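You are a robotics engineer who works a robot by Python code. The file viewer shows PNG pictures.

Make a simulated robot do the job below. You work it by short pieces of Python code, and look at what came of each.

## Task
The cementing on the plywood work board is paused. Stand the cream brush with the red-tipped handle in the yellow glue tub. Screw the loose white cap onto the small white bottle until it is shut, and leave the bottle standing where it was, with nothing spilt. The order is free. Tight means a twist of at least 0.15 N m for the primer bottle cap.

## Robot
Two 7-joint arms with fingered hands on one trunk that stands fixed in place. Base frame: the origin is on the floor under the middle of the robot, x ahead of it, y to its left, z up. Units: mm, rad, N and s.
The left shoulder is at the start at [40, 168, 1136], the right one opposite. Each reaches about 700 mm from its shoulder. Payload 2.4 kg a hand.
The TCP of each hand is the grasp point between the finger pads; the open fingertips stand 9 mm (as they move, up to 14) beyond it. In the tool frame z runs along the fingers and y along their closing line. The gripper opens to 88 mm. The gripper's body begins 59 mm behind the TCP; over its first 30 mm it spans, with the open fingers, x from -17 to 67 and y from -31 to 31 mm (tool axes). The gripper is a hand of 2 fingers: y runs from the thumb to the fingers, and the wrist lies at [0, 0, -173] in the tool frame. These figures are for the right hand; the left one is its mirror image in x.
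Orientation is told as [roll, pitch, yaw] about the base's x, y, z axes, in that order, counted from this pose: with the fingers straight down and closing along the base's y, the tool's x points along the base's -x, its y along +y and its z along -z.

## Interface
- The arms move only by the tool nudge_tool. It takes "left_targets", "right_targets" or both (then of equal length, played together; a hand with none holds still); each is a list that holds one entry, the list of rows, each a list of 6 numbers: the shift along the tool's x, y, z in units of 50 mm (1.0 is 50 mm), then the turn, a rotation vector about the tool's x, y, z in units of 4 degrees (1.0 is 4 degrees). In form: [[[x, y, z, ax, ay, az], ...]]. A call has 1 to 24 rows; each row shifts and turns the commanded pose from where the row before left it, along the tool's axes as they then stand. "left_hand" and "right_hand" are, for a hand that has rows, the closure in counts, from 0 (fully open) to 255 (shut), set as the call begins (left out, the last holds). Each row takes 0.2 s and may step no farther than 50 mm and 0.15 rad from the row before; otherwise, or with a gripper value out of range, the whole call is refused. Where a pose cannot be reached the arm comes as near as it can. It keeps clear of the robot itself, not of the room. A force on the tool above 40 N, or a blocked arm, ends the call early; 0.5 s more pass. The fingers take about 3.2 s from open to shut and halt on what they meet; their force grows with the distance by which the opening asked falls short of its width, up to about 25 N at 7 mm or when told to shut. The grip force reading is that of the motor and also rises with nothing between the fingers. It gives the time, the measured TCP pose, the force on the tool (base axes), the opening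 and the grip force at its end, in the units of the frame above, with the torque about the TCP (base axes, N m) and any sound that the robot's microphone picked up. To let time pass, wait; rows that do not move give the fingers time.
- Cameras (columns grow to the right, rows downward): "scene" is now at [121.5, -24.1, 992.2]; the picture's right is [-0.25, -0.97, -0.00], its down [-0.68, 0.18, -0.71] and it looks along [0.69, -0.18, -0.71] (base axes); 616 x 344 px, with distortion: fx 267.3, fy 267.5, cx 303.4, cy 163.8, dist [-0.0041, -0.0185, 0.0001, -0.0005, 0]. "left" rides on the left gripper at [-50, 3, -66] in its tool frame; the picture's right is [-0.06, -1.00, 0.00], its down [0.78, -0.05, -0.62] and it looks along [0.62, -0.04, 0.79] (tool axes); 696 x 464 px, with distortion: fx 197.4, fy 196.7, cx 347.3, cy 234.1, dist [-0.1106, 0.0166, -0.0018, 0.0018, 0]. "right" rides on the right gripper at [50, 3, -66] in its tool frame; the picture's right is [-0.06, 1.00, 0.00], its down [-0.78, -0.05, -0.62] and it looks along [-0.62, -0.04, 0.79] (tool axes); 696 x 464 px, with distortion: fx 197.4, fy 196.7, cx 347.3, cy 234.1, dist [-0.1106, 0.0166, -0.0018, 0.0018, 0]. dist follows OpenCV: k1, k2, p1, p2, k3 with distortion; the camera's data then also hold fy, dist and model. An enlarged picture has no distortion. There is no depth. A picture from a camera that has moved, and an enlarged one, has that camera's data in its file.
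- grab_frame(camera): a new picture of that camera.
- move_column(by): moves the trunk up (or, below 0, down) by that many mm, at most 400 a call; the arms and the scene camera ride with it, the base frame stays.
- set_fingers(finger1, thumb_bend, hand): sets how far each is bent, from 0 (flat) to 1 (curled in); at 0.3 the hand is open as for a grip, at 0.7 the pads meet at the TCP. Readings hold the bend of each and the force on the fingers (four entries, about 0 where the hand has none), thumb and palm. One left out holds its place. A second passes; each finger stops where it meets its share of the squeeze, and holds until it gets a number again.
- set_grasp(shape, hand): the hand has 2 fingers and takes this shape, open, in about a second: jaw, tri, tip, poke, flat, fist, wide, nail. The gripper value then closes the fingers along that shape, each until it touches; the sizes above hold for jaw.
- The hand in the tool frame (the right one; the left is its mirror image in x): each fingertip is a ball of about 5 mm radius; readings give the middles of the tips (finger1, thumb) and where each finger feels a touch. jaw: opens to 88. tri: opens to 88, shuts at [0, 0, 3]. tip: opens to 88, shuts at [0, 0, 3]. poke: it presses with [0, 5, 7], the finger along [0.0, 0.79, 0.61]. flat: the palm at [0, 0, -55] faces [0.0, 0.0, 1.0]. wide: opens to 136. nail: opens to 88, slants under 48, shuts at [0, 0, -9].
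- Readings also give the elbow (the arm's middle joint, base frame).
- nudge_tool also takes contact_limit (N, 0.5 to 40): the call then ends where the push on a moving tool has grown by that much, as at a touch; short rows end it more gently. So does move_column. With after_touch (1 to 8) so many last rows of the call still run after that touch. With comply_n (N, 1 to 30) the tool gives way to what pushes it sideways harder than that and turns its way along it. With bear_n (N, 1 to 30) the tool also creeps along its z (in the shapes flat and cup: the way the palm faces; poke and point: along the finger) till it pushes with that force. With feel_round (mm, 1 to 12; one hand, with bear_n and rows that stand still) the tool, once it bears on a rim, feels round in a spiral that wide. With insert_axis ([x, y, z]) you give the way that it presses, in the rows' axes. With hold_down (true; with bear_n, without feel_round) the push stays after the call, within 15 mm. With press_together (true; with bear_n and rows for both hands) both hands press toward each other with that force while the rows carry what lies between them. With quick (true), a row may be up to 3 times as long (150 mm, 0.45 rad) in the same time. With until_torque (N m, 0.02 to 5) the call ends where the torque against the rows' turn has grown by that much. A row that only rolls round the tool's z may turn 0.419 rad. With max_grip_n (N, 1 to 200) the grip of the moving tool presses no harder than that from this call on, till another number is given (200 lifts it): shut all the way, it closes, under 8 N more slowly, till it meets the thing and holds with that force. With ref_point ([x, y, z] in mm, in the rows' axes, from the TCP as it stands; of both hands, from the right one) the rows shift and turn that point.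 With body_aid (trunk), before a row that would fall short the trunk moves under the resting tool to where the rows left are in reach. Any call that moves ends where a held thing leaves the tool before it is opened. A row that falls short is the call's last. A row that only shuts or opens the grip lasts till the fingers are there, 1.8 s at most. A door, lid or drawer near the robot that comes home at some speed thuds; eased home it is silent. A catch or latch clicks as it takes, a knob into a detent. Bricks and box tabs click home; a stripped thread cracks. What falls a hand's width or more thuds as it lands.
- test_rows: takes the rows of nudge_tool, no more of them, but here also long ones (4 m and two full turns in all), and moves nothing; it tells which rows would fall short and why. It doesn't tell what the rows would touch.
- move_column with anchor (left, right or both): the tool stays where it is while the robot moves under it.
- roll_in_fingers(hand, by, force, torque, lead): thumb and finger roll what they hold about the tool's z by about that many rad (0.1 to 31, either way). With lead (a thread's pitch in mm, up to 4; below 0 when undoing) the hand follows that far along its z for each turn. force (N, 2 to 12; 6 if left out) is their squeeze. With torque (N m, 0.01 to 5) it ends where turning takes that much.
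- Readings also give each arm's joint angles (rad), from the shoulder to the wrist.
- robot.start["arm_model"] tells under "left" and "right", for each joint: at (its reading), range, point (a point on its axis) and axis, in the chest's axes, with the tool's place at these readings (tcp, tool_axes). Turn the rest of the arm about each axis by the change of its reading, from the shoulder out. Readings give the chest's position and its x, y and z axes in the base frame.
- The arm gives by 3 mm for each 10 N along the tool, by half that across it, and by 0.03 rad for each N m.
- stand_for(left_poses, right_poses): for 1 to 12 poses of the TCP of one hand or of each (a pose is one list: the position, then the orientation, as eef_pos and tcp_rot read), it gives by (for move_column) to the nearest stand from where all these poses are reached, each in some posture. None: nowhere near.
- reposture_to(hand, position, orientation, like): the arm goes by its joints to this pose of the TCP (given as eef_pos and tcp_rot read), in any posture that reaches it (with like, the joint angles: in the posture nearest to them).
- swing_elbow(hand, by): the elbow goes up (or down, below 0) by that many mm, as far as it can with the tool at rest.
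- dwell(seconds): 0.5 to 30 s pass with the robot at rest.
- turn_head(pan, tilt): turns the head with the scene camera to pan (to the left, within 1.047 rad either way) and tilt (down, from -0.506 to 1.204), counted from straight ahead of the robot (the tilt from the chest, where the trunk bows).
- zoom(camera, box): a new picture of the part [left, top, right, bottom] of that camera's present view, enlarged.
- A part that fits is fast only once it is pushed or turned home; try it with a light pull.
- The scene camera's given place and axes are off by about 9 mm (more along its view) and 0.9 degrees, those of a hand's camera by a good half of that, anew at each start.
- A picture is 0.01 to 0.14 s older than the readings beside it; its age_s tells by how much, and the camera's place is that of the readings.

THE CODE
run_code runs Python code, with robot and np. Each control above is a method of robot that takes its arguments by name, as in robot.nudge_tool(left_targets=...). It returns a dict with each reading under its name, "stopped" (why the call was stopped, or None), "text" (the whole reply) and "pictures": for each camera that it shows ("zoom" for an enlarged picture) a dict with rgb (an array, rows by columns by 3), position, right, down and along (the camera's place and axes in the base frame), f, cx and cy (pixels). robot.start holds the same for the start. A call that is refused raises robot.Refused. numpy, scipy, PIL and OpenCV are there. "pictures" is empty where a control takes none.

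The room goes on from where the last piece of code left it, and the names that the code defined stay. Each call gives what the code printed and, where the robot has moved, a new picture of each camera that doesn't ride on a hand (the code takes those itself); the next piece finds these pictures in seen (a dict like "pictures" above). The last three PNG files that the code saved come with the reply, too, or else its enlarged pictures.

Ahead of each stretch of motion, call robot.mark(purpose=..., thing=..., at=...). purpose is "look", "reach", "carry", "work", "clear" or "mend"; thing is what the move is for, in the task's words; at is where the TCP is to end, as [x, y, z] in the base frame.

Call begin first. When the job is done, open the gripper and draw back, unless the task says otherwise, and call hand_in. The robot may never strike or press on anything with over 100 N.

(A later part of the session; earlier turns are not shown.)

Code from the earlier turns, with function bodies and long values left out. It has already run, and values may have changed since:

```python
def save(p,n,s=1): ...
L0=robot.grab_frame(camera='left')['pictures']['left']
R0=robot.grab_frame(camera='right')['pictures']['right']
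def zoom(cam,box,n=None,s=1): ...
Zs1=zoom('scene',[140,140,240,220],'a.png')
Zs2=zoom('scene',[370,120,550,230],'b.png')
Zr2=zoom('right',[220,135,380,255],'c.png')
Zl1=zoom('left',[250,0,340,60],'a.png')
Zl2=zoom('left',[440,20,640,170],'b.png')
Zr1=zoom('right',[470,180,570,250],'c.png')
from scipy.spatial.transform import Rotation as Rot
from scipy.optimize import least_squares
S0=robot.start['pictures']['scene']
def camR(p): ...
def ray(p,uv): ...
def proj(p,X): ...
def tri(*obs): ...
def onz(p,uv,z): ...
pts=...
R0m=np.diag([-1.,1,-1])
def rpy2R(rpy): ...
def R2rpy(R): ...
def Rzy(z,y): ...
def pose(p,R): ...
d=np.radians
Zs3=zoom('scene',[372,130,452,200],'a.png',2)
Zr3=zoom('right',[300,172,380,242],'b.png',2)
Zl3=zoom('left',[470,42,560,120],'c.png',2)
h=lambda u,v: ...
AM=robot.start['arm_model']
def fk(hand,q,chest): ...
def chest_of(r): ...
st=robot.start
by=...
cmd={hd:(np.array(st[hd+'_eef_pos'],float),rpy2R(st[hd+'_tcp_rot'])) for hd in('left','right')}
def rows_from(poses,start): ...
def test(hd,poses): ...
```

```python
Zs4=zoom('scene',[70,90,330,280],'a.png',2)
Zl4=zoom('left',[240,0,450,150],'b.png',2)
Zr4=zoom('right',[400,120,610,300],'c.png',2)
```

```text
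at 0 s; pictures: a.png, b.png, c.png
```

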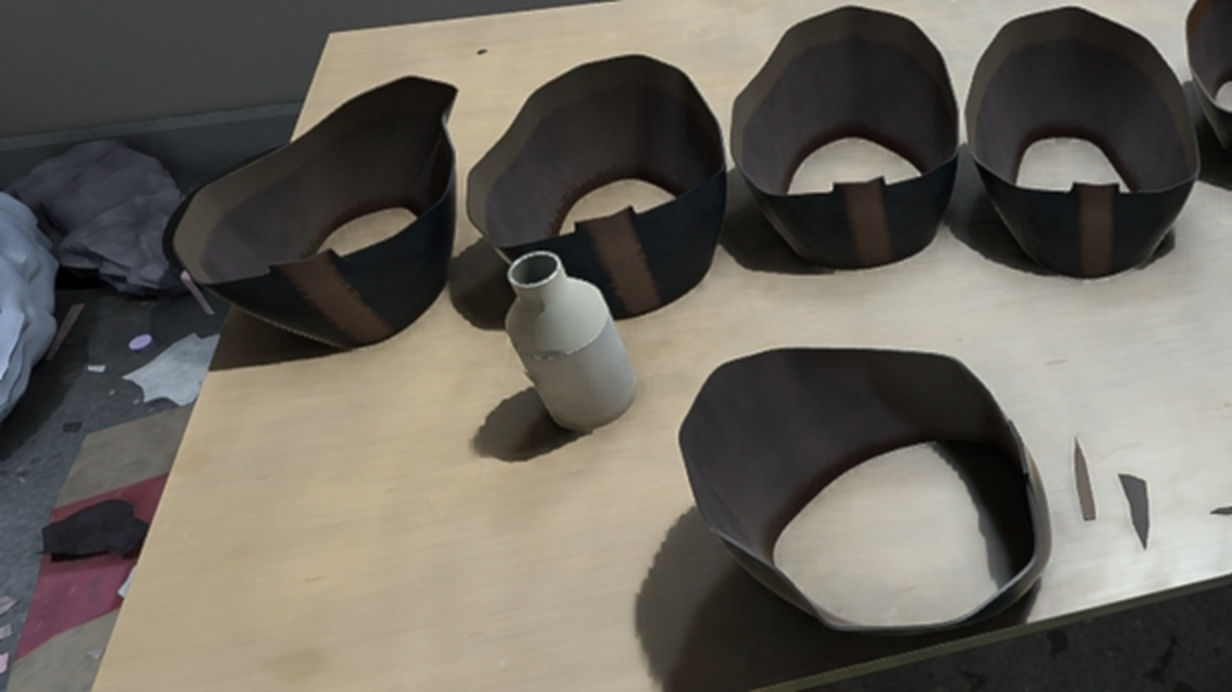

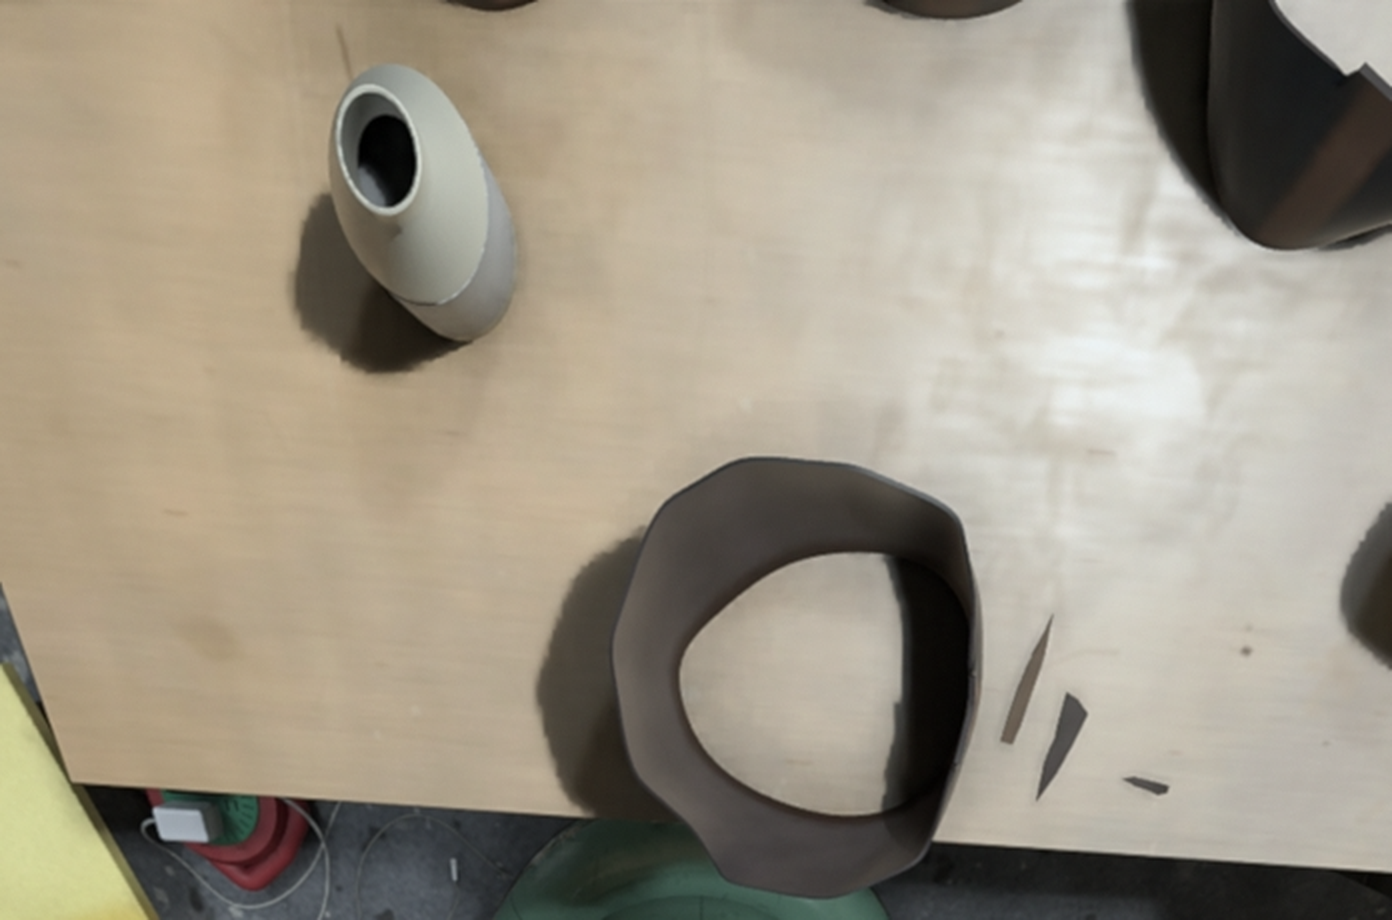

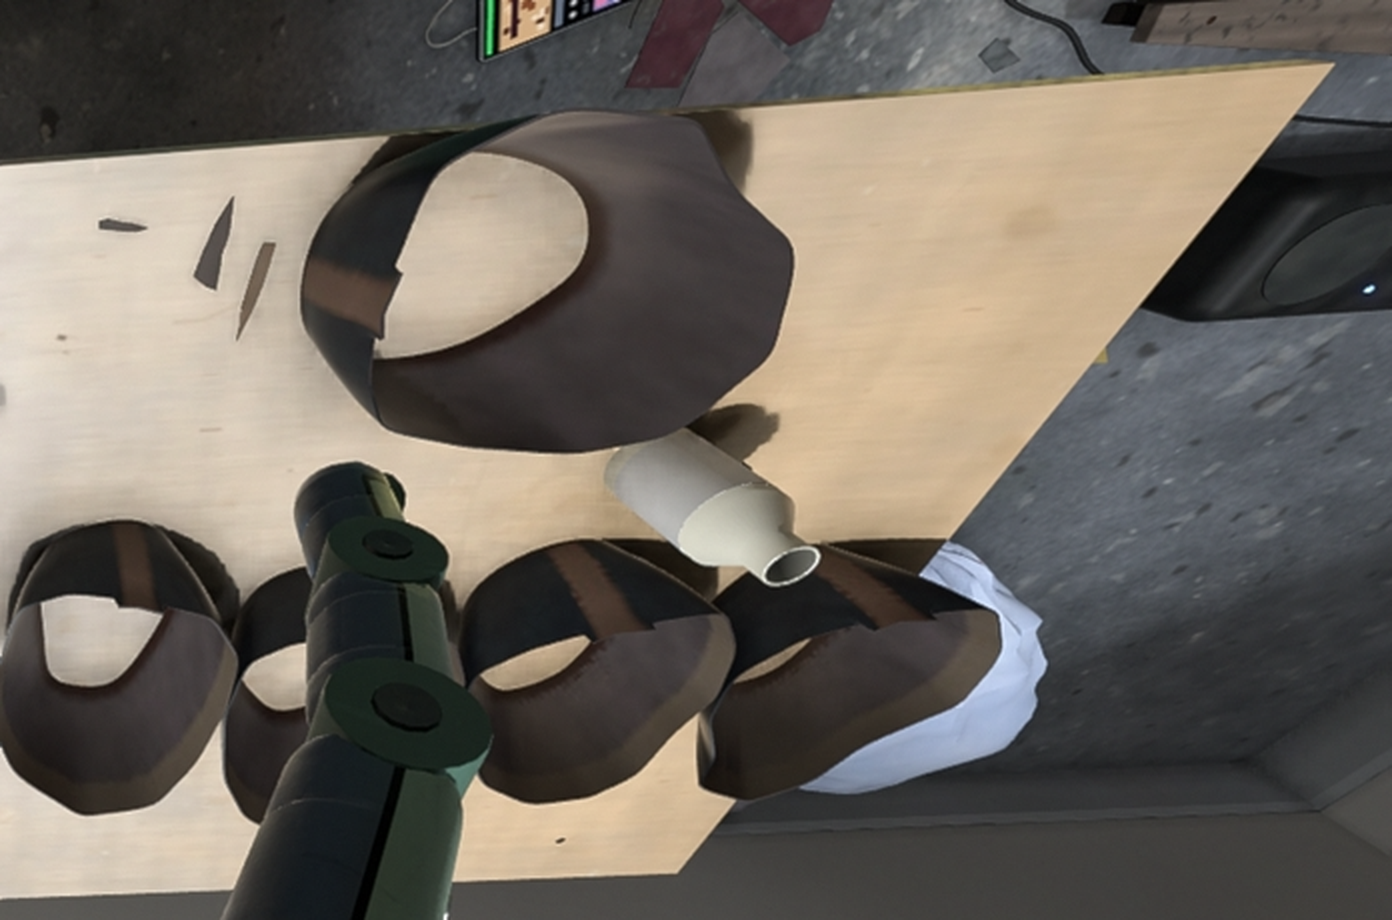

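```python
for p in (S0,Zs1,Zs2,Zs3,Zs4): p['cam']='scene'
for p in (L0,Zl1,Zl2,Zl3,Zl4): p['cam']='left'
for p in (R0,Zr1,Zr2,Zr3,Zr4): p['cam']='right'
def zoom(cam,box,n=None,s=1):
    p=robot.zoom(camera=cam,box=[int(b) for b in box])['pictures']['zoom'];p['cam']=cam
    if n: save(p,n,s)
    return p
def grab(cam,n=None,s=2):
    p=robot.grab_frame(camera=cam)['pictures'][cam];p['cam']=cam
    if n: save(p,n,s)
    return p
pts['rimblob']=[(Zs3,h(640,377)),(Zl3,h(520,684))]
del pts['rimblob']
pts.update({
'board_nl':[(Zl4,h(71,782)),(Zr4,h(1333,65)),(S0,h(90,648))],
'board_fl':[(Zs4,h(330,34)),(Zr4,h(678,872))],
'speck_fl':[(Zs4,h(481,51)),(Zr4,h(560,840))],
'speck':[(Zs2,(25,265)),(Zl4,h(1246,651)),(Zr2,(654.5,178))],
'scrap1':[(Zs4,h(1077,437)),(Zl4,h(1052,615)),(Zr4,h(237,339))],
'scrap2':[(Zs4,h(1146,549)),(Zl4,h(1037,801)),(Zr4,h(234,196))],
'scrap3':[(Zs4,h(1090,519)),(Zl4,h(1006,742)),(Zr4,h(269,243))],
'mark':[(Zs4,h(1056,362)),(Zl4,h(1101,452)),(Zr4,h(210,430))],
'mark2':[(Zs4,h(316,578)),(Zl4,h(176,512)),(Zr4,h(973,309))],
'up1':[(Zs4,h(680,437)),(Zl4,h(612,648)),(Zr4,h(793,255))],
'up2':[(Zs4,h(717,369)),(Zl4,h(662,505)),(Zr4,h(772,353))],
'up3':[(Zs4,h(958,359)),(Zl4,h(960,517)),(Zr4,h(384,427))],
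'tab1':[(Zs4,h(330,251)),(Zr4,h(876,629))],
'tab1b':[(Zs4,h(270,266)),(Zr4,h(941,619))],
'tab2':[(Zs4,h(631,207)),(Zr4,h(594,640))],
'tab2b':[(Zs4,h(575,224)),(Zr4,h(654,628))],
})
onboard={'board_nl','board_fl','speck_fl','speck_fr','speck','scrap1','scrap2','scrap3','mark','mark2'}
CAL={c:np.zeros(6) for c in('scene','left','right')}
def cor(p,cal=None):
    e=(cal or CAL)[p['cam']];R=camR(p);q=dict(p)
    R2=R@Rot.from_rotvec(e[3:]).as_matrix()
    q['position']=np.array(p['position'])+R@e[:3];q['right'],q['down'],q['along']=R2.T
    return q
extra=[]  # (pic, uv, known point, sigma_px)
def BA(verbose=True):
    names=list(pts);cams=list(CAL)
    ob=[]
    for i,k in enumerate(names):
        for p,uv in pts[k]:
            o,dd=ray(p,uv);R=camR(p)
            ob.append((i,cams.index(p['cam']),o,R,R.T@dd,np.hypot(0.8/p['f'],0.0012)))
    I=np.array([o[0] for o in ob]);C=np.array([o[1] for o in ob]);O=np.array([o[2] for o in ob]);RR=np.array([o[3] for o in ob]);D=np.array([o[4] for o in ob]);SG=np.array([o[5] for o in ob])
    X0=np.array([tri(*pts[k])[0] for k in names]);B=[i for i,k in enumerate(names) if k in onboard]
    sig=np.array([[5,5,7,.009,.009,.009],[3,3,4,.005,.005,.005],[3,3,4,.005,.005,.005]])
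    def f(x):
        E=x[:18].reshape(3,6);zb=x[18];X=x[19:].reshape(-1,3)
        c=np.einsum('nji,nj->ni',RR,X[I]-O)-E[C,:3]
        c=Rot.from_rotvec(E[C,3:]).inv().apply(c);n=np.linalg.norm(c,axis=1);c/=n[:,None]
        r=[(np.cross(c,D)/np.hypot(SG,0.3/n)[:,None]).ravel(),(E/sig).ravel(),(X[B,2]-zb)/0.7]
        for k,(ax,val,s) in known.items():
            r.append([((zb if k=='zb' else X[names.index(k),ax])-val)/s])
        return np.concatenate(r)
    s=least_squares(f,np.r_[np.zeros(18),540,X0.ravel()],loss='soft_l1',x_scale='jac')
    E=s.x[:18].reshape(3,6);X=s.x[19:].reshape(-1,3)
    sd=np.sqrt(np.diag(np.linalg.pinv(s.jac.T@s.jac,rcond=1e-14)))
    for c,e in zip(cams,E): CAL[c]=e
    res=np.linalg.norm(s.fun[:3*len(ob)].reshape(-1,3),axis=1)
    if verbose:
        print(E,'\nzb',s.x[18],sd[18])
        for i,k in enumerate(names): print(k,X[i].round(1),sd[19+3*i:22+3*i].round(1),res[I==i].round(1))
    return dict(zip(names,X)),s.x[18]
known={}
W,zb=BA()
```

```text
[[-4.197  3.877 -5.897 -0.003 -0.002 -0.01 ]
 [ 1.513 -0.601  2.351  0.001  0.005  0.002]
 [-0.026  2.327 -0.745 -0.002  0.001  0.006]] 
zb 540.1479537151982 6.979654160816327
mouth [507.1 124.3 645.8] [4.6 4.8 5.9] [0.3 0.4 0.9]
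captop [ 453.7 -542.6  554.2] [4.7 6.4 7.8] [0.  0.6 0.3]
redtip [ 347.  -462.9  544.7] [3.7 5.2 7.6] [0.6 0.6 0.2]
redborder [ 397.1 -463.2  545.8] [4.  5.2 7.6] [0.3 0.7 0.5]
bristle [ 562.6 -463.1  545.1] [5.6 5.3 7.7] [0.3 0.6 0.2]
speck [ 403.3 -238.2  540. ] [3.7 3.  7. ] [0.4 0.1 0.4]
rimblob2 [ 413.5 -329.2  611.2] [3.7 3.4 6.2] [0.6 0.5 0.7]
rimfar [ 496.4 -364.2  614.1] [4.5 3.8 6.3] [0.4 0.3 0.5]
dripend [ 404.  -357.5  593.4] [3.8 3.7 6.7] [0.1 0.1]
tablecorner_near [ 239.4 -560.3  601.3] [3.9 7.9 8.3] [0.3 0.2 0.4]
tablecorner_far [1200.2 -540.7  629.6] [30.6 12.5 12.8] [0.8 1. ]
board_nl [312.6 339.7 540.2] [4.  8.2 7. ] [0.8 0.8 0.4]
board_fl [974.9 366.7 540.2] [12.2  9.1  7. ] [0.2 0.2]
speck_fl [914.3 234.4 540.1] [10.8  7.1  7. ] [0.4 0.6]
speck_fr [ 911.2 -401.4  540.1] [11.6  6.   7. ] [0.8 1.2]
scrap1 [ 411.  -142.   540.2] [3.7 2.9 7. ] [0.6 0.3 0.2]
scrap2 [ 335.6 -156.   540.3] [3.3 2.8 7. ] [0.5 0.6 0.2]
scrap3 [ 359.8 -133.6  540.1] [3.4 2.9 7. ] [0.1 0.4 0.3]
mark [ 467.1 -147.2  540. ] [4.2 2.9 7. ] [0.2 0.4 0.7]
mark2 [421.7 255.8 540.2] [4.3 6.8 7. ] [0.2 0.3 0.2]
up1 [387.   55.2 641.4] [4.6 4.1 7. ] [ 0.4  2.3 30.3]
up2 [416.8  36.5 647.7] [17.2  4.5 20. ] [ 0.3 15.4 26.1]
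up3 [438.4 -79.8 597.5] [3.8 3.  6.4] [1.1 0.2 0.9]
tab1 [598.3 258.1 604.3] [7.1 7.5 7.2] [0.1 0.1]
tab1b [587.9 285.1 608.7] [7.1 7.9 7.2] [0.2 0.2]
tab2 [595.9  88.8 604.4] [6.4 4.9 6.9] [0.3 0.3]
tab2b [588.  121.  604.5] [6.4 5.3 6.9] [0.2 0.3]
at 0 s; pictures: none, as the robot has not moved
```

```python
for k in('up1','up2','tablecorner_far'): del pts[k]
W,zb=BA(False)
for z in (590,601,610):
    print(z,[onz(cor(p),uv,z)[:2].round(0) for p,uv in [(Zr2,(39,0)),(Zr2,(173,322)),(Zl2,(352,459)),(Zl2,(695,33)),(Zs2,(352,0)),(Zs2,(615,205))]])
print('rim',[onz(cor(Zr3),h(*uv),613)[:2].round(0) for uv in [(470,345),(700,380),(960,490),(925,650),(830,805),(600,765),(375,685),(395,500)]])
print('rimS',[onz(cor(Zs3),h(*uv),613)[:2].round(0) for uv in [(865,375),(640,372),(415,300),(392,200),(410,105),(600,108),(800,145),(865,260)]])
print('cap',[onz(cor(Zr2),uv,554)[:2].round(1) for uv in [(196,283),(243,286),(218,264),(221,304)]])
print('brush',[onz(cor(Zr2),uv,545)[:2].round(1) for uv in [(301,197),(323,195),(341,333),(359,332),(284,135),(306,133)]])
print('mouth',[onz(cor(Zs1),uv,646)[:2].round(1) for uv in [(212,110),(275,99)]])
print('body',[onz(cor(Zs1),uv,605)[:2].round(1) for uv in [(210,175),(332,152)]])
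print('block',[onz(cor(Zr2),uv,570)[:2].round(0) for uv in [(160,46),(193,128),(143,162),(88,95)]])
Zr5=zoom('right',[240,190,280,222],'a.png',2)
Zs5=zoom('scene',[455,145,505,210],'b.png',2)
Zl5=zoom('left',[510,200,696,380],'c.png',2)
```

```text
590 [array([ 268., -557.]), array([ 460., -564.]), array([ 270., -567.]), array([ 561., -575.]), array([ 556., -591.]), array([ 324., -602.])]
601 [array([ 267., -550.]), array([ 454., -557.]), array([ 273., -554.]), array([ 558., -562.]), array([ 544., -575.]), array([ 318., -587.])]
610 [array([ 266., -544.]), array([ 448., -551.]), array([ 276., -544.]), array([ 555., -551.]), array([ 534., -563.]), array([ 314., -574.])]
rim [array([ 409., -371.]), array([ 418., -335.]), array([ 441., -293.]), array([ 474., -300.]), array([ 507., -319.]), array([ 495., -360.]), array([ 474., -398.]), array([ 437., -388.])]
rimS [array([ 409., -368.]), array([ 420., -325.]), array([ 450., -290.]), array([ 479., -300.]), array([ 507., -318.]), array([ 496., -359.]), array([ 474., -396.]), array([ 438., -388.])]
cap [array([ 451.9, -559. ]), array([ 456.6, -526.9]), array([ 438.3, -538.4]), array([ 470.1, -547.5])]
brush [array([ 398. , -471.5]), array([ 397.7, -456.7]), array([ 506.9, -471. ]), array([ 506.9, -457.3]), array([ 357.2, -471. ]), array([ 356.9, -457. ])]
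mouth [array([506.3, 137.2]), array([506.8, 111.9])]
body [array([509.4, 152.2]), array([510.9,  99.9])]
block [array([ 297., -515.]), array([ 341., -513.]), array([ 359., -551.]), array([ 319., -566.])]
at 0 s; pictures: a.png, b.png, c.png
```

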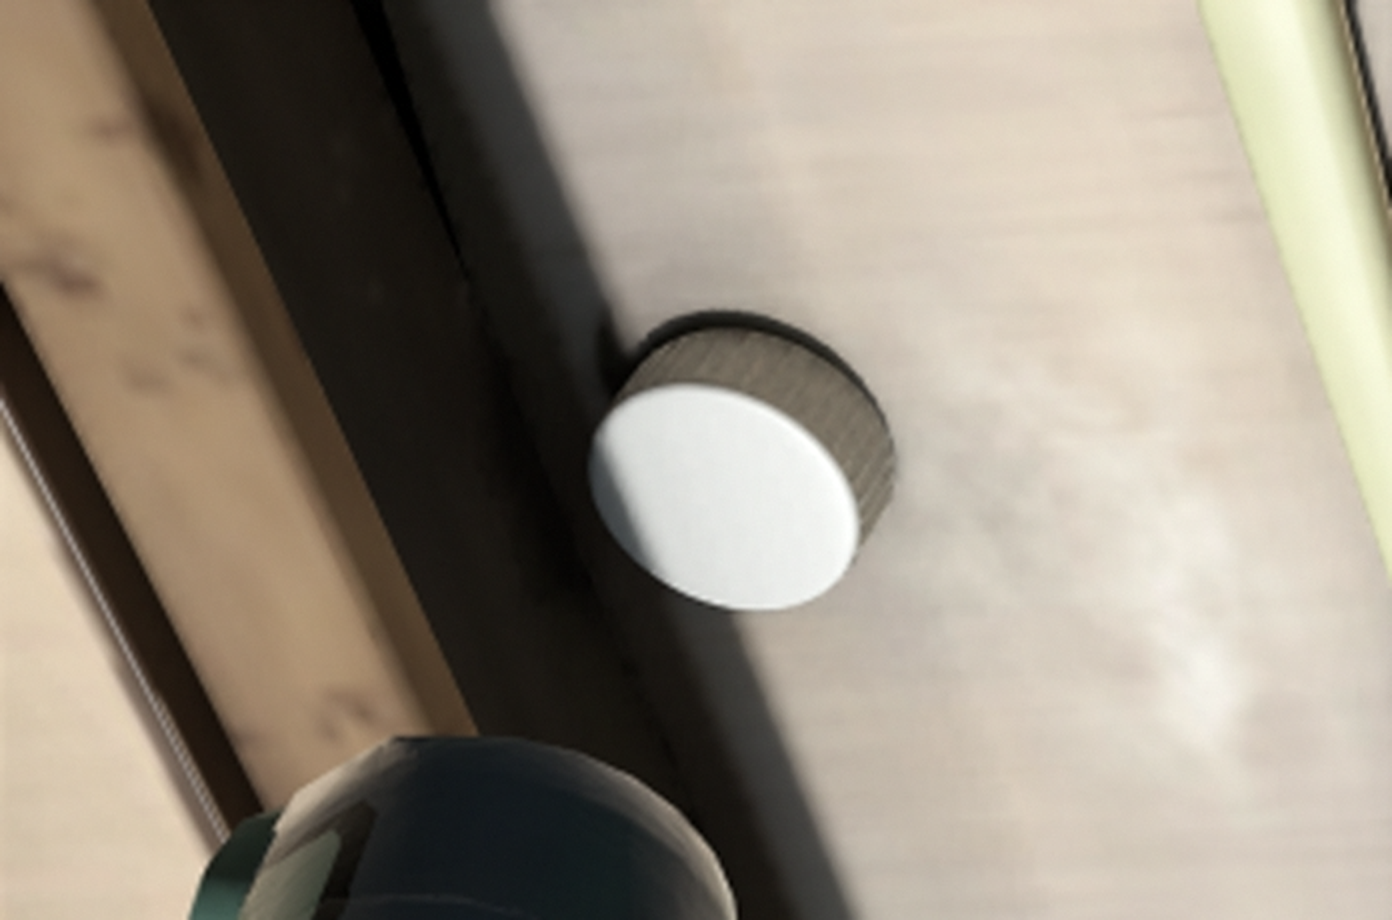

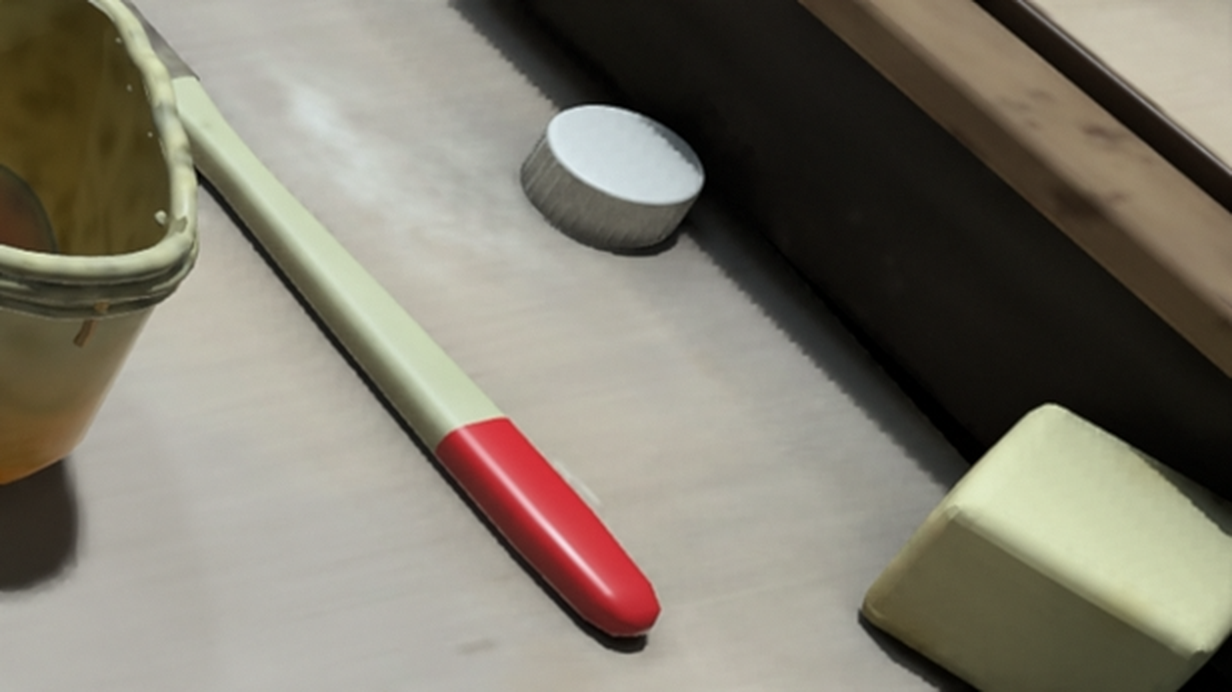

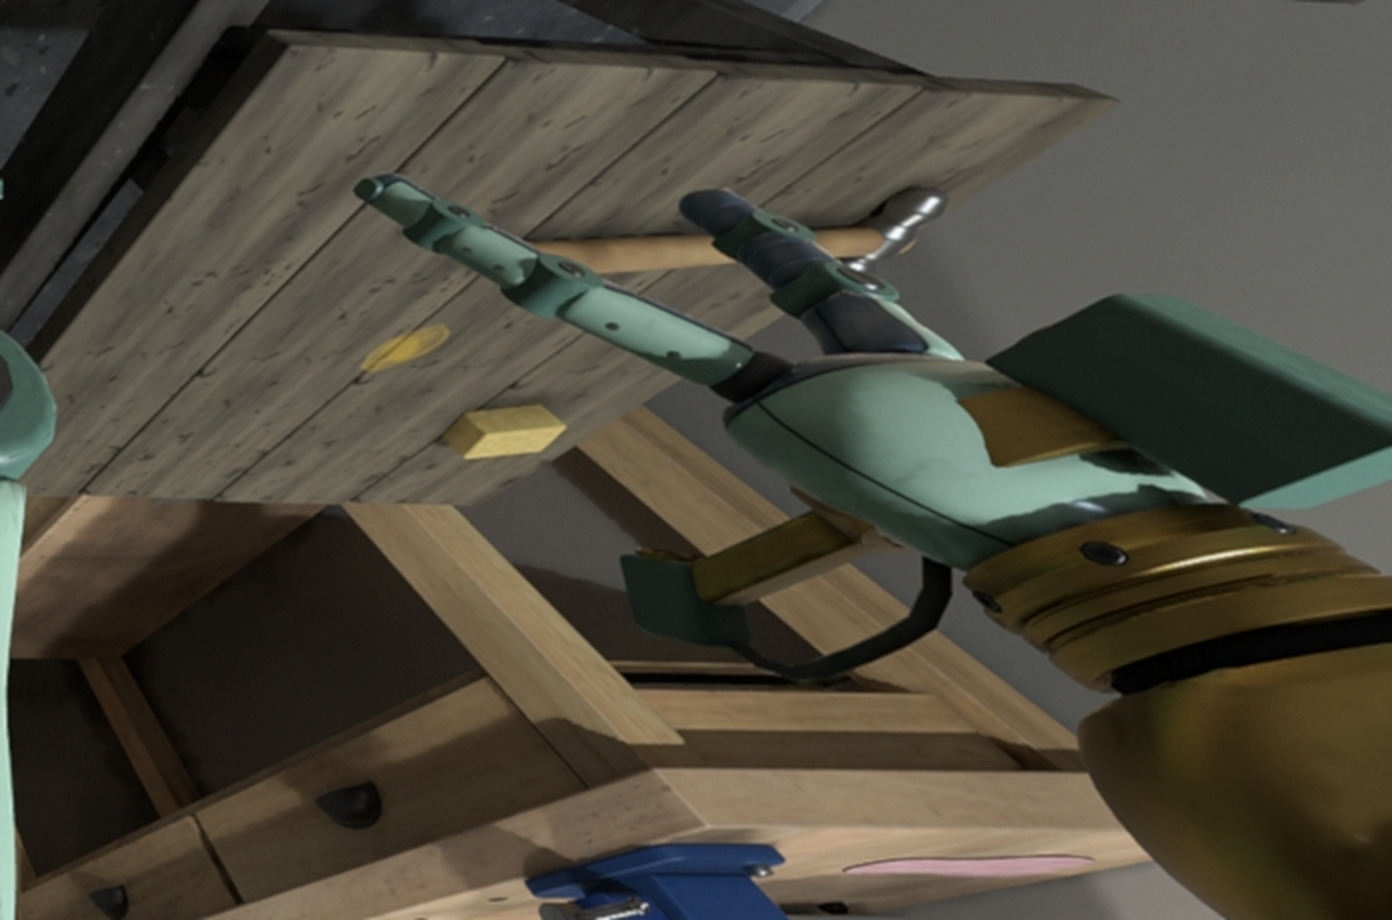

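```python
def ik(hand,p,R,q0,chest,w=1.0):
    rg=np.array(AM[hand]['range']);q0=np.clip(q0,rg[:,0]+1e-3,rg[:,1]-1e-3)
    def f(q):
        pp,RR,P,A=fk(hand,q,chest)
        return np.r_[pp-p,200*Rot.from_matrix(RR@R.T).as_rotvec(),w*(q-q0),0.3*((q-rg.mean(1))/np.ptp(rg,axis=1)*2)**5]
    s=least_squares(f,q0,bounds=(rg[:,0],rg[:,1]))
    return s.x,np.linalg.norm(s.fun[:6])
def Rax(a,deg): return Rot.from_rotvec(np.array(a,float)/np.linalg.norm(a)*np.radians(deg)).as_matrix()
Rz=lambda a:Rax([0,0,1],a);Ry=lambda a:Rax([0,1,0],a);Rx=lambda a:Rax([1,0,0],a)
def Rhold(az,pitch): return Rz(az)@Ry(pitch)@Rzy([1,0,0],[0,-1,0])
ch_est=(np.array([120,-2,790.]),Ry(18))
for az in(-30,-45,-60):
    q=np.array(st['left_joint angles']);p0,Rs=cmd['left'];Rt=Rhold(az,33)
    pg=np.array([507,124,580.]);pt=pg-Rt[:,2]*110+[0,0,350]
    rv=Rot.from_matrix(Rt@Rs.T).as_rotvec();print(az,pt,np.degrees(rv))
    for t in np.linspace(0,1,11)[1:]:
        q,e=ik('left',p0+(pt-p0)*t,Rot.from_rotvec(rv*t).as_matrix()@Rs,q,chest_of(st))
        if int(round(t*10))%2==0: print('  ',q,round(e,1))
    q,e=ik('left',pt-[0,0,350],Rt,q,ch_est);print(' low',q,e,fk('left',q,ch_est)[2][3])
    q,e=ik('left',pg,Rt,q,ch_est);print(' hold',q,e,fk('left',q,ch_est)[2][3])
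q=np.array(st['right_joint angles'])
for nm,p,R in [('pre',[345,-464,640],Ry(-25)@R0m),('brush',[395,-464,548],Ry(-25)@R0m),('tub',[400,-330,740],Rz(-20)@Ry(30)@R0m),('tub2',[380,-320,660],Rz(-20)@Ry(20)@R0m),('cap',[454,-543,548],Rz(-90)@R0m),('mid',[480,-200,720],Rz(-20)@R0m),('b',[507,124,650],Rz(60)@R0m),('b',[507,124,650],Rz(120)@R0m)]:
    q,e=ik('right',np.array(p,float),R,q,ch_est);print(nm,q,round(e,1),fk('right',q,ch_est)[2][3])
```

```text
-30 [427.106 170.127 989.91 ] [-72.734  19.345 134.072]
   [ 1.081  0.416 -0.651  1.825  1.318 -2.007  3.002] 39.9
   [ 0.669  0.212 -0.094  1.942  0.974 -2.007  3.002] 67.5
   [ 0.512 -0.329  0.325  2.151  0.365 -2.007  3.002] 68.8
   [ 0.684 -0.401  0.697  2.057  0.285 -2.007  3.002] 69.8
   [ 2.277 -0.401  2.518  2.238 -0.842 -1.4    2.231] 0.0
 low [ 2.573 -0.235  2.524  2.513 -0.993 -1.53   1.909] 20.377932392851164 [355.63  120.015 937.568]
 hold [ 2.288 -0.401  2.566  2.195 -0.714 -1.533  2.12 ] 29.215032564015846 [379.001  75.593 864.359]
-45 [441.767 189.233 989.91 ] [-65.861  27.138 121.38 ]
   [ 1.142  0.435 -0.715  1.786  1.381 -2.007  3.002] 32.2
   [ 0.821  0.355 -0.239  1.774  1.188 -2.007  3.002] 59.2
   [ 0.596 -0.001  0.256  1.891  0.778 -2.007  3.002] 76.2
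   [ 0.73  -0.401  0.69   1.967  0.262 -2.007  3.002] 69.2
   [ 1.233 -0.401  1.295  1.729 -0.21  -2.007  3.002] 57.8
 low [ 0.791 -0.401  0.998  2.201  0.539 -2.007  3.002] 114.41287267872471 [268.022  82.656 563.011]
 hold [ 0.963 -0.401  0.991  1.802  0.342 -2.007  3.002] 83.94685990114428 [304.25   82.604 589.114]
-60 [460.873 203.894 989.91 ] [-58.838  33.826 108.414]
   [ 1.198  0.446 -0.777  1.753  1.431 -2.007  3.002] 23.7
   [ 0.967  0.438 -0.406  1.641  1.341 -2.007  3.002] 45.5
   [ 0.8    0.307  0.004  1.542  1.154 -2.007  3.002] 66.0
   [ 0.758 -0.06   0.531  1.606  0.657 -2.007  3.002] 79.1
   [ 1.75  -0.332  1.885  1.683 -0.938 -2.007  2.396] 0.0
 low [ 2.189 -0.309  2.08   2.112 -1.275 -2.007  1.939] 0.006862793737240842 [392.354 108.09  852.323]
 hold [ 2.222 -0.401  2.442  1.994 -1.058 -1.655  2.017] 0.0056365248388022884 [384.016  78.085 850.481]
pre [-0.337  0.956  1.178  2.01   1.33  -1.699 -1.706] 0.0 [  62.74  -404.055  671.407]
brush [-0.224  0.97   0.752  1.844  1.17  -1.381 -1.723] 0.0 [  83.177 -402.224  657.211]
tub [-0.364  2.013  0.74   1.561  2.244 -2.002 -0.861] 0.0 [ 234.571 -404.668  876.314]
tub2 [-0.362  1.794  0.685  1.9    1.993 -1.752 -0.74 ] 0.0 [ 200.525 -428.114  832.395]
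cap [-0.943  1.963  0.633  0.861  2.115 -1.187 -0.484] 0.0 [ 255.291 -411.998  801.333]
mid [-0.465  2.294  0.907  1.825  2.048 -1.441 -0.448] 0.0 [ 284.668 -356.636  912.873]
b [-1.152  2.566  1.529  1.955  1.61  -1.117 -1.229] 142.3 [ 376.325 -292.604  810.235]
b [-1.152  2.566  1.529  1.955  1.61  -1.117 -2.276] 142.3 [ 376.325 -292.604  810.236]
at 0 s; pictures: none, as the robot has not moved
```

```python
def ike(hand,p,R,chest,n=12,elb=None,seed=0):
    rg=np.array(AM[hand]['range']);rs=np.random.RandomState(seed);out=[]
    for i in range(n):
        q0=rg[:,0]+np.ptp(rg,axis=1)*rs.uniform(.1,.9,7)
        def f(q):
            pp,RR,P,A=fk(hand,q,chest)
            return np.r_[pp-p,200*Rot.from_matrix(RR@R.T).as_rotvec(),1.0*((q-rg.mean(1))/np.ptp(rg,axis=1)*2)**3]
        s=least_squares(f,q0,bounds=(rg[:,0],rg[:,1]),max_nfev=60)
        if np.linalg.norm(s.fun[:6])<1 and not any(np.abs(s.x-o).max()<.4 for o in out): out.append(s.x)
    return out
for az in(-30,-45,-60):
    for q in ike('left',pg,Rhold(az,33),ch_est,8): print(az,q,fk('left',q,ch_est)[2][3].round())
for az in(-45,-60):
    q=np.array(st['left_joint angles']);p0,Rs=cmd['left'];Rt=Rhold(az,33)
    pt=pg-Rt[:,2]*110+[0,0,350]
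    path=[(p0+(pt-p0)*t,Rz((az-180)*t)@Ry(57*t*t)@R0m) for t in np.linspace(0,1,25)[1:]]
    print(np.abs(path[-1][1]-Rt).max())
    for i,(p,R) in enumerate(path):
        q,e=ik('left',p,R,q,chest_of(st))
        if i%4==3: print('  ',q,round(e,1))
    q,e=ik('left',pt-[0,0,350],Rt,q,ch_est);print(' low',q,e,fk('left',q,ch_est)[2][3])
    q,e=ik('left',pg,Rt,q,ch_est);print(' hold',q,e,fk('left',q,ch_est)[2][3])
    print(test('left',path))
```

```text
-30 [ 0.435  0.608 -0.238  2.266 -2.511  1.118  1.683] [190. 316. 564.]
-30 [ 0.674  0.972 -0.637  2.266 -2.576  0.875  2.103] [215. 381. 637.]
-30 [ 0.772  1.034 -0.765  2.266  0.533 -0.829 -0.94 ] [222. 390. 655.]
-30 [ 0.426  0.579 -0.217  2.266  0.63  -1.137 -1.487] [189. 310. 560.]
-45 [ 0.585  0.908 -0.429  2.149 -2.1    0.847  1.503] [207. 373. 623.]
-45 [ 0.933  1.139 -0.911  2.149 -2.144  0.58   1.751] [227. 404. 686.]
-45 [ 0.999  1.158 -0.992  2.149  0.983 -0.551 -1.354] [229. 406. 694.]
-45 [ 0.47   0.641 -0.172  2.149  1.008 -1.103 -1.826] [197. 325. 572.]
-60 [ 0.896  1.084 -0.787  1.993 -1.565  0.686  1.052] [231. 397. 676.]
-60 [ 1.021  1.132 -0.952  1.994  1.624 -0.608 -2.093] [236. 402. 692.]
-60 [ 0.568  0.699 -0.206  1.994  1.344 -1.148 -2.153] [215. 337. 588.]
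1.1102230246251565e-16
   [ 1.565  0.478 -1.267  1.826  1.581 -1.867  2.257] 0.0
   [ 1.668  0.529 -1.421  1.777  1.613 -1.834  1.514] 0.0
   [ 1.775  0.576 -1.589  1.832  1.521 -1.78   0.845] 0.0
   [ 1.847  0.727 -1.723  2.044  1.266 -1.602  0.265] 0.0
   [ 1.823  1.064 -1.799  2.232  0.948 -1.144 -0.366] 0.0
   [ 1.656  1.331 -1.772  1.998  1.726 -0.411 -1.849] 0.0
 low [ 1.746  1.65  -1.674  2.386  1.479 -0.407 -1.661] 0.01239347062686309 [141.117 439.021 780.96 ]
 hold [ 1.413  1.213 -1.48   2.149  0.861 -0.41  -1.125] 0.024988652323394252 [244.143 410.999 732.466]
every row is in reach
left fingertips at the last pose, as now bent (base frame): [[408.0, 154.0, 989.0], [478.0, 224.0, 989.0]]
2.220446049250313e-16
   [ 1.566  0.482 -1.268  1.815  1.578 -1.867  2.197] 0.0
   [ 1.67   0.537 -1.424  1.76   1.599 -1.831  1.399] 0.0
   [ 1.771  0.602 -1.586  1.823  1.488 -1.757  0.678] 0.0
   [ 1.819  0.794 -1.693  2.03   1.234 -1.524  0.026] 0.0
   [ 1.762  1.137 -1.73   2.118  1.108 -0.963 -0.776] 0.0
   [ 1.403  1.232 -1.443  1.683  2.258 -0.734 -2.559] 0.0
 low [ 1.48   1.558 -1.364  2.112  2.219 -0.608 -2.508] 0.004651104477041414 [165.732 437.358 777.918]
 hold [ 1.483  1.197 -1.517  1.994  1.794 -0.404 -2.152] 0.01695011218427511 [250.882 408.949 737.589]
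every row is in reach
left fingertips at the last pose, as now bent (base frame): [[419.0, 178.0, 989.0], [505.0, 228.0, 989.0]]
at 0 s; pictures: scene
```

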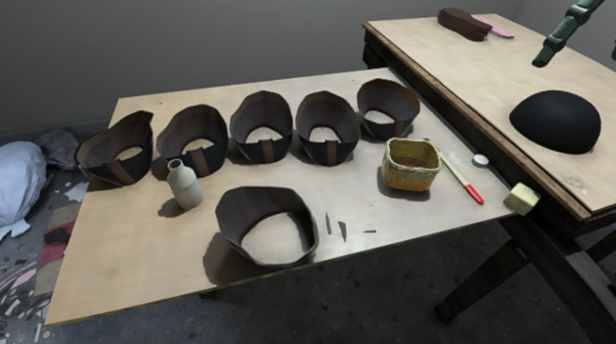

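```python
last=dict(st)
def show(r,hs=('left','right')):
    global last
    last={**last,**r}
    print('t',r.get('time'),'stopped',r['stopped'])
    for hd in hs:
        print(hd,*[f"{k}={r.get(hd+'_'+k)}" for k in('eef_pos','tcp_rot','wrist_force','ft_torque','finger_gap','grasp_force','fingertips','finger forces','joint angles','elbow')])
    print('chest',r.get('chest position'),r.get('chest axes',[0])[0],r.get('trunk travel left (down, up)'))
    for k in r:
        if k not in st: print(k,r[k])
def line(a,b,n,ease=False):
    (p0,Ra),(p1,Rb)=a,b;p0=np.array(p0,float);p1=np.array(p1,float);rv=Rot.from_matrix(Rb@Ra.T).as_rotvec()
    ts=np.linspace(0,1,n+1)[1:]
    if ease: ts=0.5*ts+0.5*(3*ts**2-2*ts**3)
    return [(p0+(p1-p0)*t,Rot.from_rotvec(rv*t).as_matrix()@Ra) for t in ts]
def meas(hd): return np.array(last[hd+'_eef_pos'],float),rpy2R(last[hd+'_tcp_rot'])
def go(left=None,right=None,**kw):
    a={}
    if left: a['left_targets']=[rows_from(left,cmd['left'])]
    if right: a['right_targets']=[rows_from(right,cmd['right'])]
    r=robot.nudge_tool(**a,**kw)
    show(r,[hd for hd,v in(('left',left),('right',right)) if v])
    for hd,v in(('left',left),('right',right)):
        if v:
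            m=meas(hd);print(hd,'off target',m[0]-v[-1][0],np.degrees(Rot.from_matrix(m[1]@v[-1][1].T).as_rotvec()))
            cmd[hd]=m if (r['stopped'] or 'bear_n' in kw or 'comply_n' in kw) else (np.array(v[-1][0],float),v[-1][1])
    return r
az=-55;RH=Rhold(az,33)
p0=cmd['left'][0];pt=np.array([455,200,1025.])
ts=np.linspace(0,1,25)[1:]
# 30 rows are needed for the turn: two calls, played back to back
ts=np.linspace(0,1,33)[1:]
pl=[(p0+(pt-p0)*t,Rz((az-180)*t)@Ry(57*t*t)@R0m) for t in ts]
RB=Ry(-25)@R0m
pr=line(cmd['right'],([348,-464,1000],RB),32,True)
print(test('left',pl[1::2]));print(test('right',pr[1::2]))
print(np.radians(np.linalg.norm(np.array(rows_from(pl,cmd['left']))[:,3:],axis=1).max()*4))
```

```text
every row is in reach
left fingertips at the last pose, as now bent (base frame): [[416.0, 171.0, 1024.0], [497.0, 228.0, 1024.0]]
every row is in reach
right fingertips at the last pose, as now bent (base frame): [[349.0, -414.0, 997.0], [348.0, -512.0, 998.0]]
0.14201846183697264
at 0 s; pictures: scene
```

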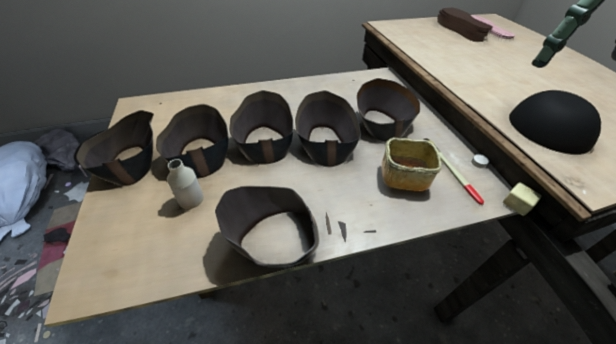

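```python
def zat(cam,X,half,n=None,s=1,full=None):
    full=full or grab(cam)
    u,v=proj(cor(full),X)[0];H,Wd=np.shape(full['rgb'])[:2]
    hv=half*H/Wd
    return zoom(cam,[max(0,u-half),max(0,v-hv),min(Wd,u+half),min(H,v+hv)],n,s)
robot.mark(purpose='reach',thing='cream brush (right hand) and small white bottle (left hand)',at=[348,-464,1000])
r=go(left=pl[:16],right=pr[:16],right_hand=150)
r=go(left=pl[16:],right=pr[16:])
L1=grab('left','l.png');R1=grab('right','r.png')
```

```text
t 4.5 stopped None
left eef_pos=[405.7, 108.8, 1024.7] tcp_rot=[-0.001, 0.247, -2.049] wrist_force=[1.1, 0.2, -0.4] ft_torque=[0.0, -0.01, -0.01] finger_gap=87.8 grasp_force=0.1 fingertips=[[0.8, 48.9, 2.8], [0.5, -49.9, 3.8]] finger forces=[0.1, 0.0, 0.0, 0.0, 0.0, 0.0] joint angles=[1.854, 0.599, -1.618, 1.831, 1.566, -1.763, 0.731] elbow=[273.2, 299.4, 1186.4]
right eef_pos=[305.7, -386.6, 958.0] tcp_rot=[-0.004, -0.218, 0.001] wrist_force=[-1.0, -0.1, 0.4] ft_torque=[0.0, -0.01, 0.06] finger_gap=36.5 grasp_force=0.1 fingertips=[[0.1, 23.2, 3.7], [0.2, -24.1, 3.1]] finger forces=[0.0, 0.0, 0.0, 0.1, 0.0, 0.1] joint angles=[-0.337, 1.222, 0.632, 2.07, 1.306, -1.676, -1.295] elbow=[29.2, -427.0, 1055.3]
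chest [23.3, -1.9, 1136.6] [0.9967, 0.0001, -0.0814] [-366.0, 484.0]
left joints allow a turn about the tool's z of [3.665, -2.269]
right joints allow a turn about the tool's z of [4.363, -1.745]
left off target [-0.15  1.45  1.1 ] [-0.061  0.094  0.115]
right off target [-1.75  0.35  0.6 ] [-0.224 -0.019  0.008]
t 8.4 stopped None
left eef_pos=[454.5, 200.9, 1025.4] tcp_rot=[0.009, 0.994, 2.194] wrist_force=[0.4, 0.2, 0.6] ft_torque=[0.04, 0.03, 0.02] finger_gap=87.8 grasp_force=0.0 fingertips=[[0.8, 48.9, 2.8], [0.5, -49.9, 3.8]] finger forces=[0.0, 0.0, 0.0, 0.1, 0.0, 0.0] joint angles=[1.578, 1.299, -1.534, 1.817, 2.145, -0.688, -2.306] elbow=[139.0, 422.1, 1128.8]
right eef_pos=[346.8, -462.6, 1001.3] tcp_rot=[0.003, -0.44, -0.002] wrist_force=[-0.9, 0.3, 0.0] ft_torque=[-0.03, -0.01, 0.04] finger_gap=36.5 grasp_force=0.1 fingertips=[[0.1, 23.2, 3.7], [0.2, -24.1, 3.1]] finger forces=[0.0, 0.0, 0.0, 0.0, 0.0, 0.0] joint angles=[-0.227, 1.258, 0.7, 1.752, 1.335, -1.541, -1.592] elbow=[40.5, -430.1, 1068.5]
chest [22.8, -0.8, 1137.5] [0.9967, 0.0, -0.0814] [-366.0, 484.0]
left joints allow a turn about the tool's z of [0.698, -5.76]
right joints allow a turn about the tool's z of [4.712, -1.396]
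left off target [-0.5  0.9  0.4] [-0.123  0.257  0.275]
right off target [-1.2  1.4  1.3] [ 0.155 -0.21  -0.042]
at 8 s; pictures: scene, l.png, r.png
```

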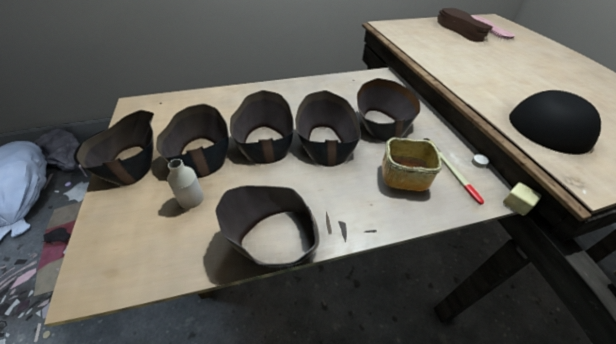

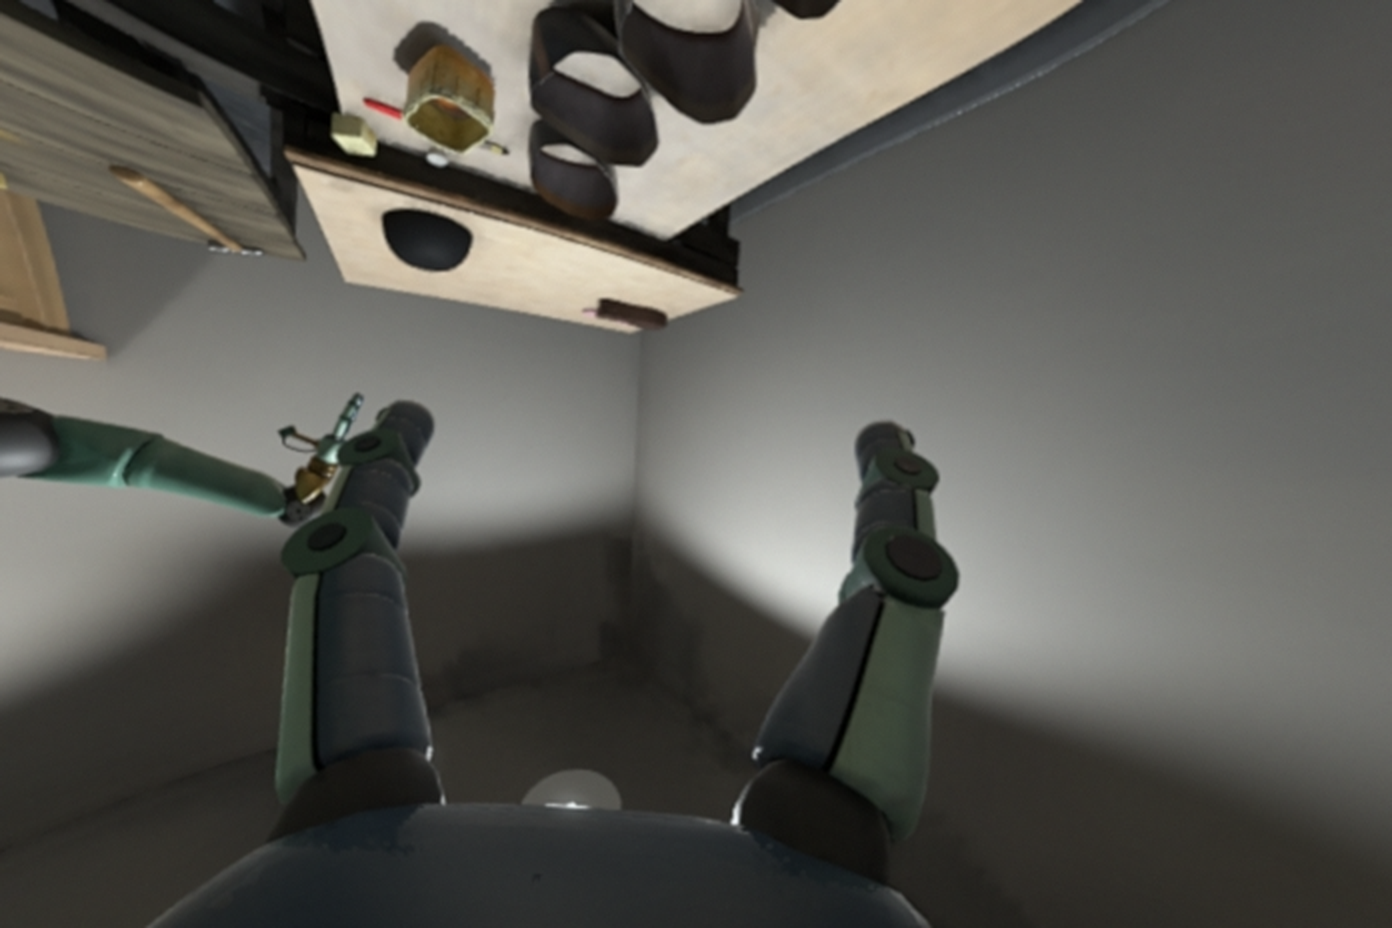

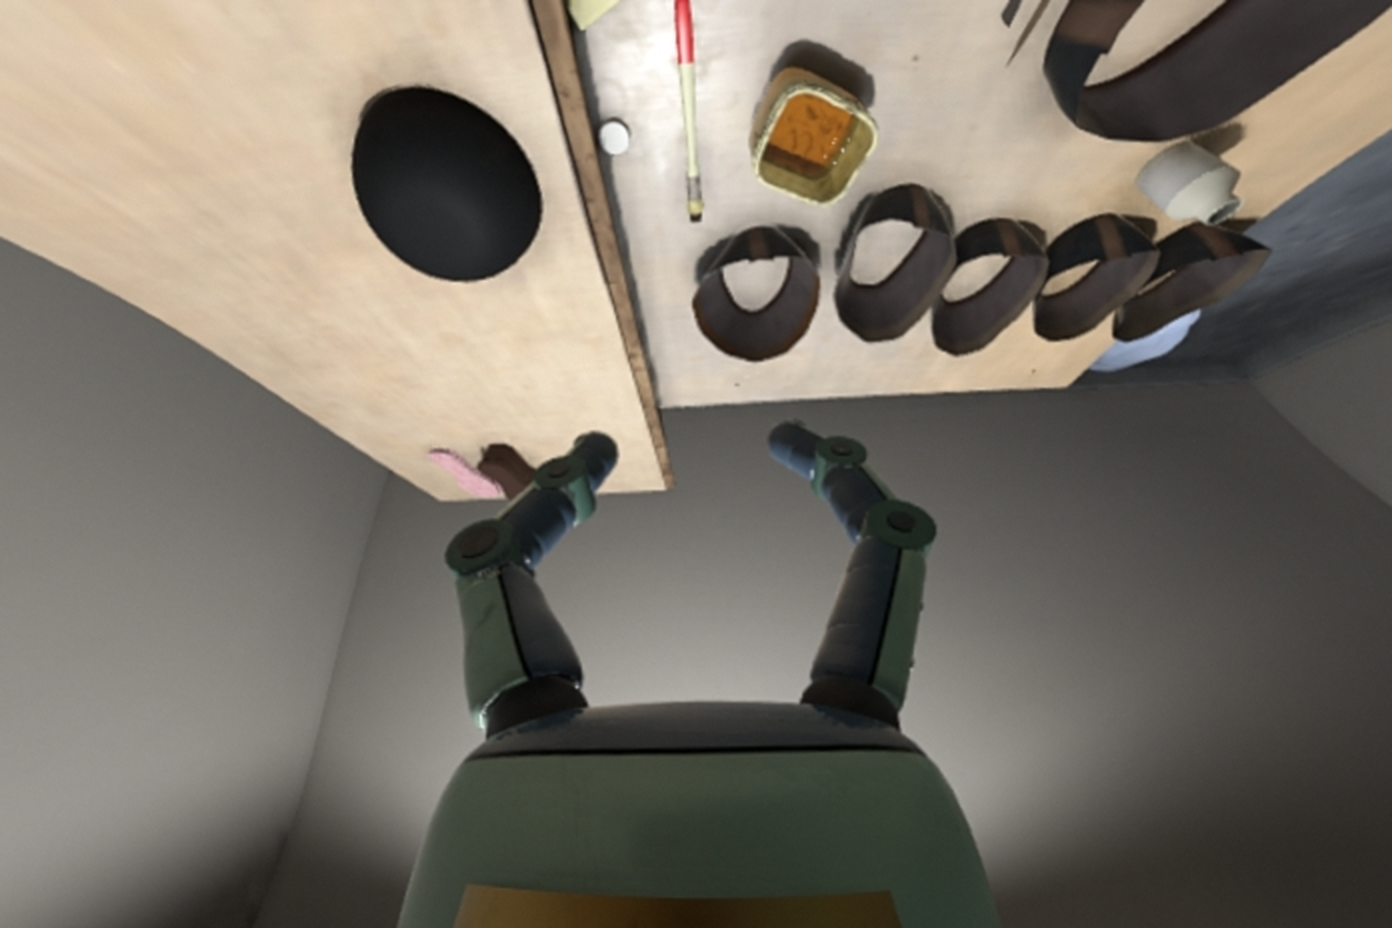

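```python
Zr6=zoom('right',[260,0,470,140],'a.png',2)
Zl6=zoom('left',[130,0,290,110],'b.png',2)
Zl7=zoom('left',[120,190,220,270],'hand.png',2)
Zr7=zoom('right',[560,60,640,120],'d.png',2)
robot.mark(purpose='reach',thing='cream brush',at=[348,-464,750])
r=robot.move_column(by=-250);show(r)
R2=grab('right','r.png');L2=grab('left')
save(Zr6,'a.png',2);save(Zl6,'b.png',2)
```

```text
t 11.9 stopped None
left eef_pos=[453.5, 201.5, 777.9] tcp_rot=[0.009, 0.993, 2.191] wrist_force=[-0.4, 0.0, 0.9] ft_torque=[0.0, -0.01, 0.02] finger_gap=87.8 grasp_force=0.1 fingertips=[[0.8, 48.9, 2.8], [0.5, -49.9, 3.8]] finger forces=[0.0, 0.1, 0.0, 0.0, 0.0, 0.0] joint angles=[0.92, 1.37, -0.585, 2.026, 1.923, -0.81, -2.121] elbow=[146.9, 429.9, 837.1]
right eef_pos=[345.4, -463.0, 750.6] tcp_rot=[-0.006, -0.435, 0.002] wrist_force=[-1.0, 0.2, 1.0] ft_torque=[0.0, 0.0, 0.01] finger_gap=36.5 grasp_force=0.0 fingertips=[[0.1, 23.2, 3.7], [0.2, -24.1, 3.1]] finger forces=[0.0, 0.0, 0.0, 0.0, 0.0, 0.0] joint angles=[-0.058, 1.073, 0.909, 1.895, 1.253, -1.759, -1.653] elbow=[63.9, -416.5, 774.5]
chest [68.2, 0.1, 886.2] [0.9648, 0.0001, -0.2631] [-116.0, 734.0]
at 12 s; pictures: scene, r.png, a.png, b.png
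```

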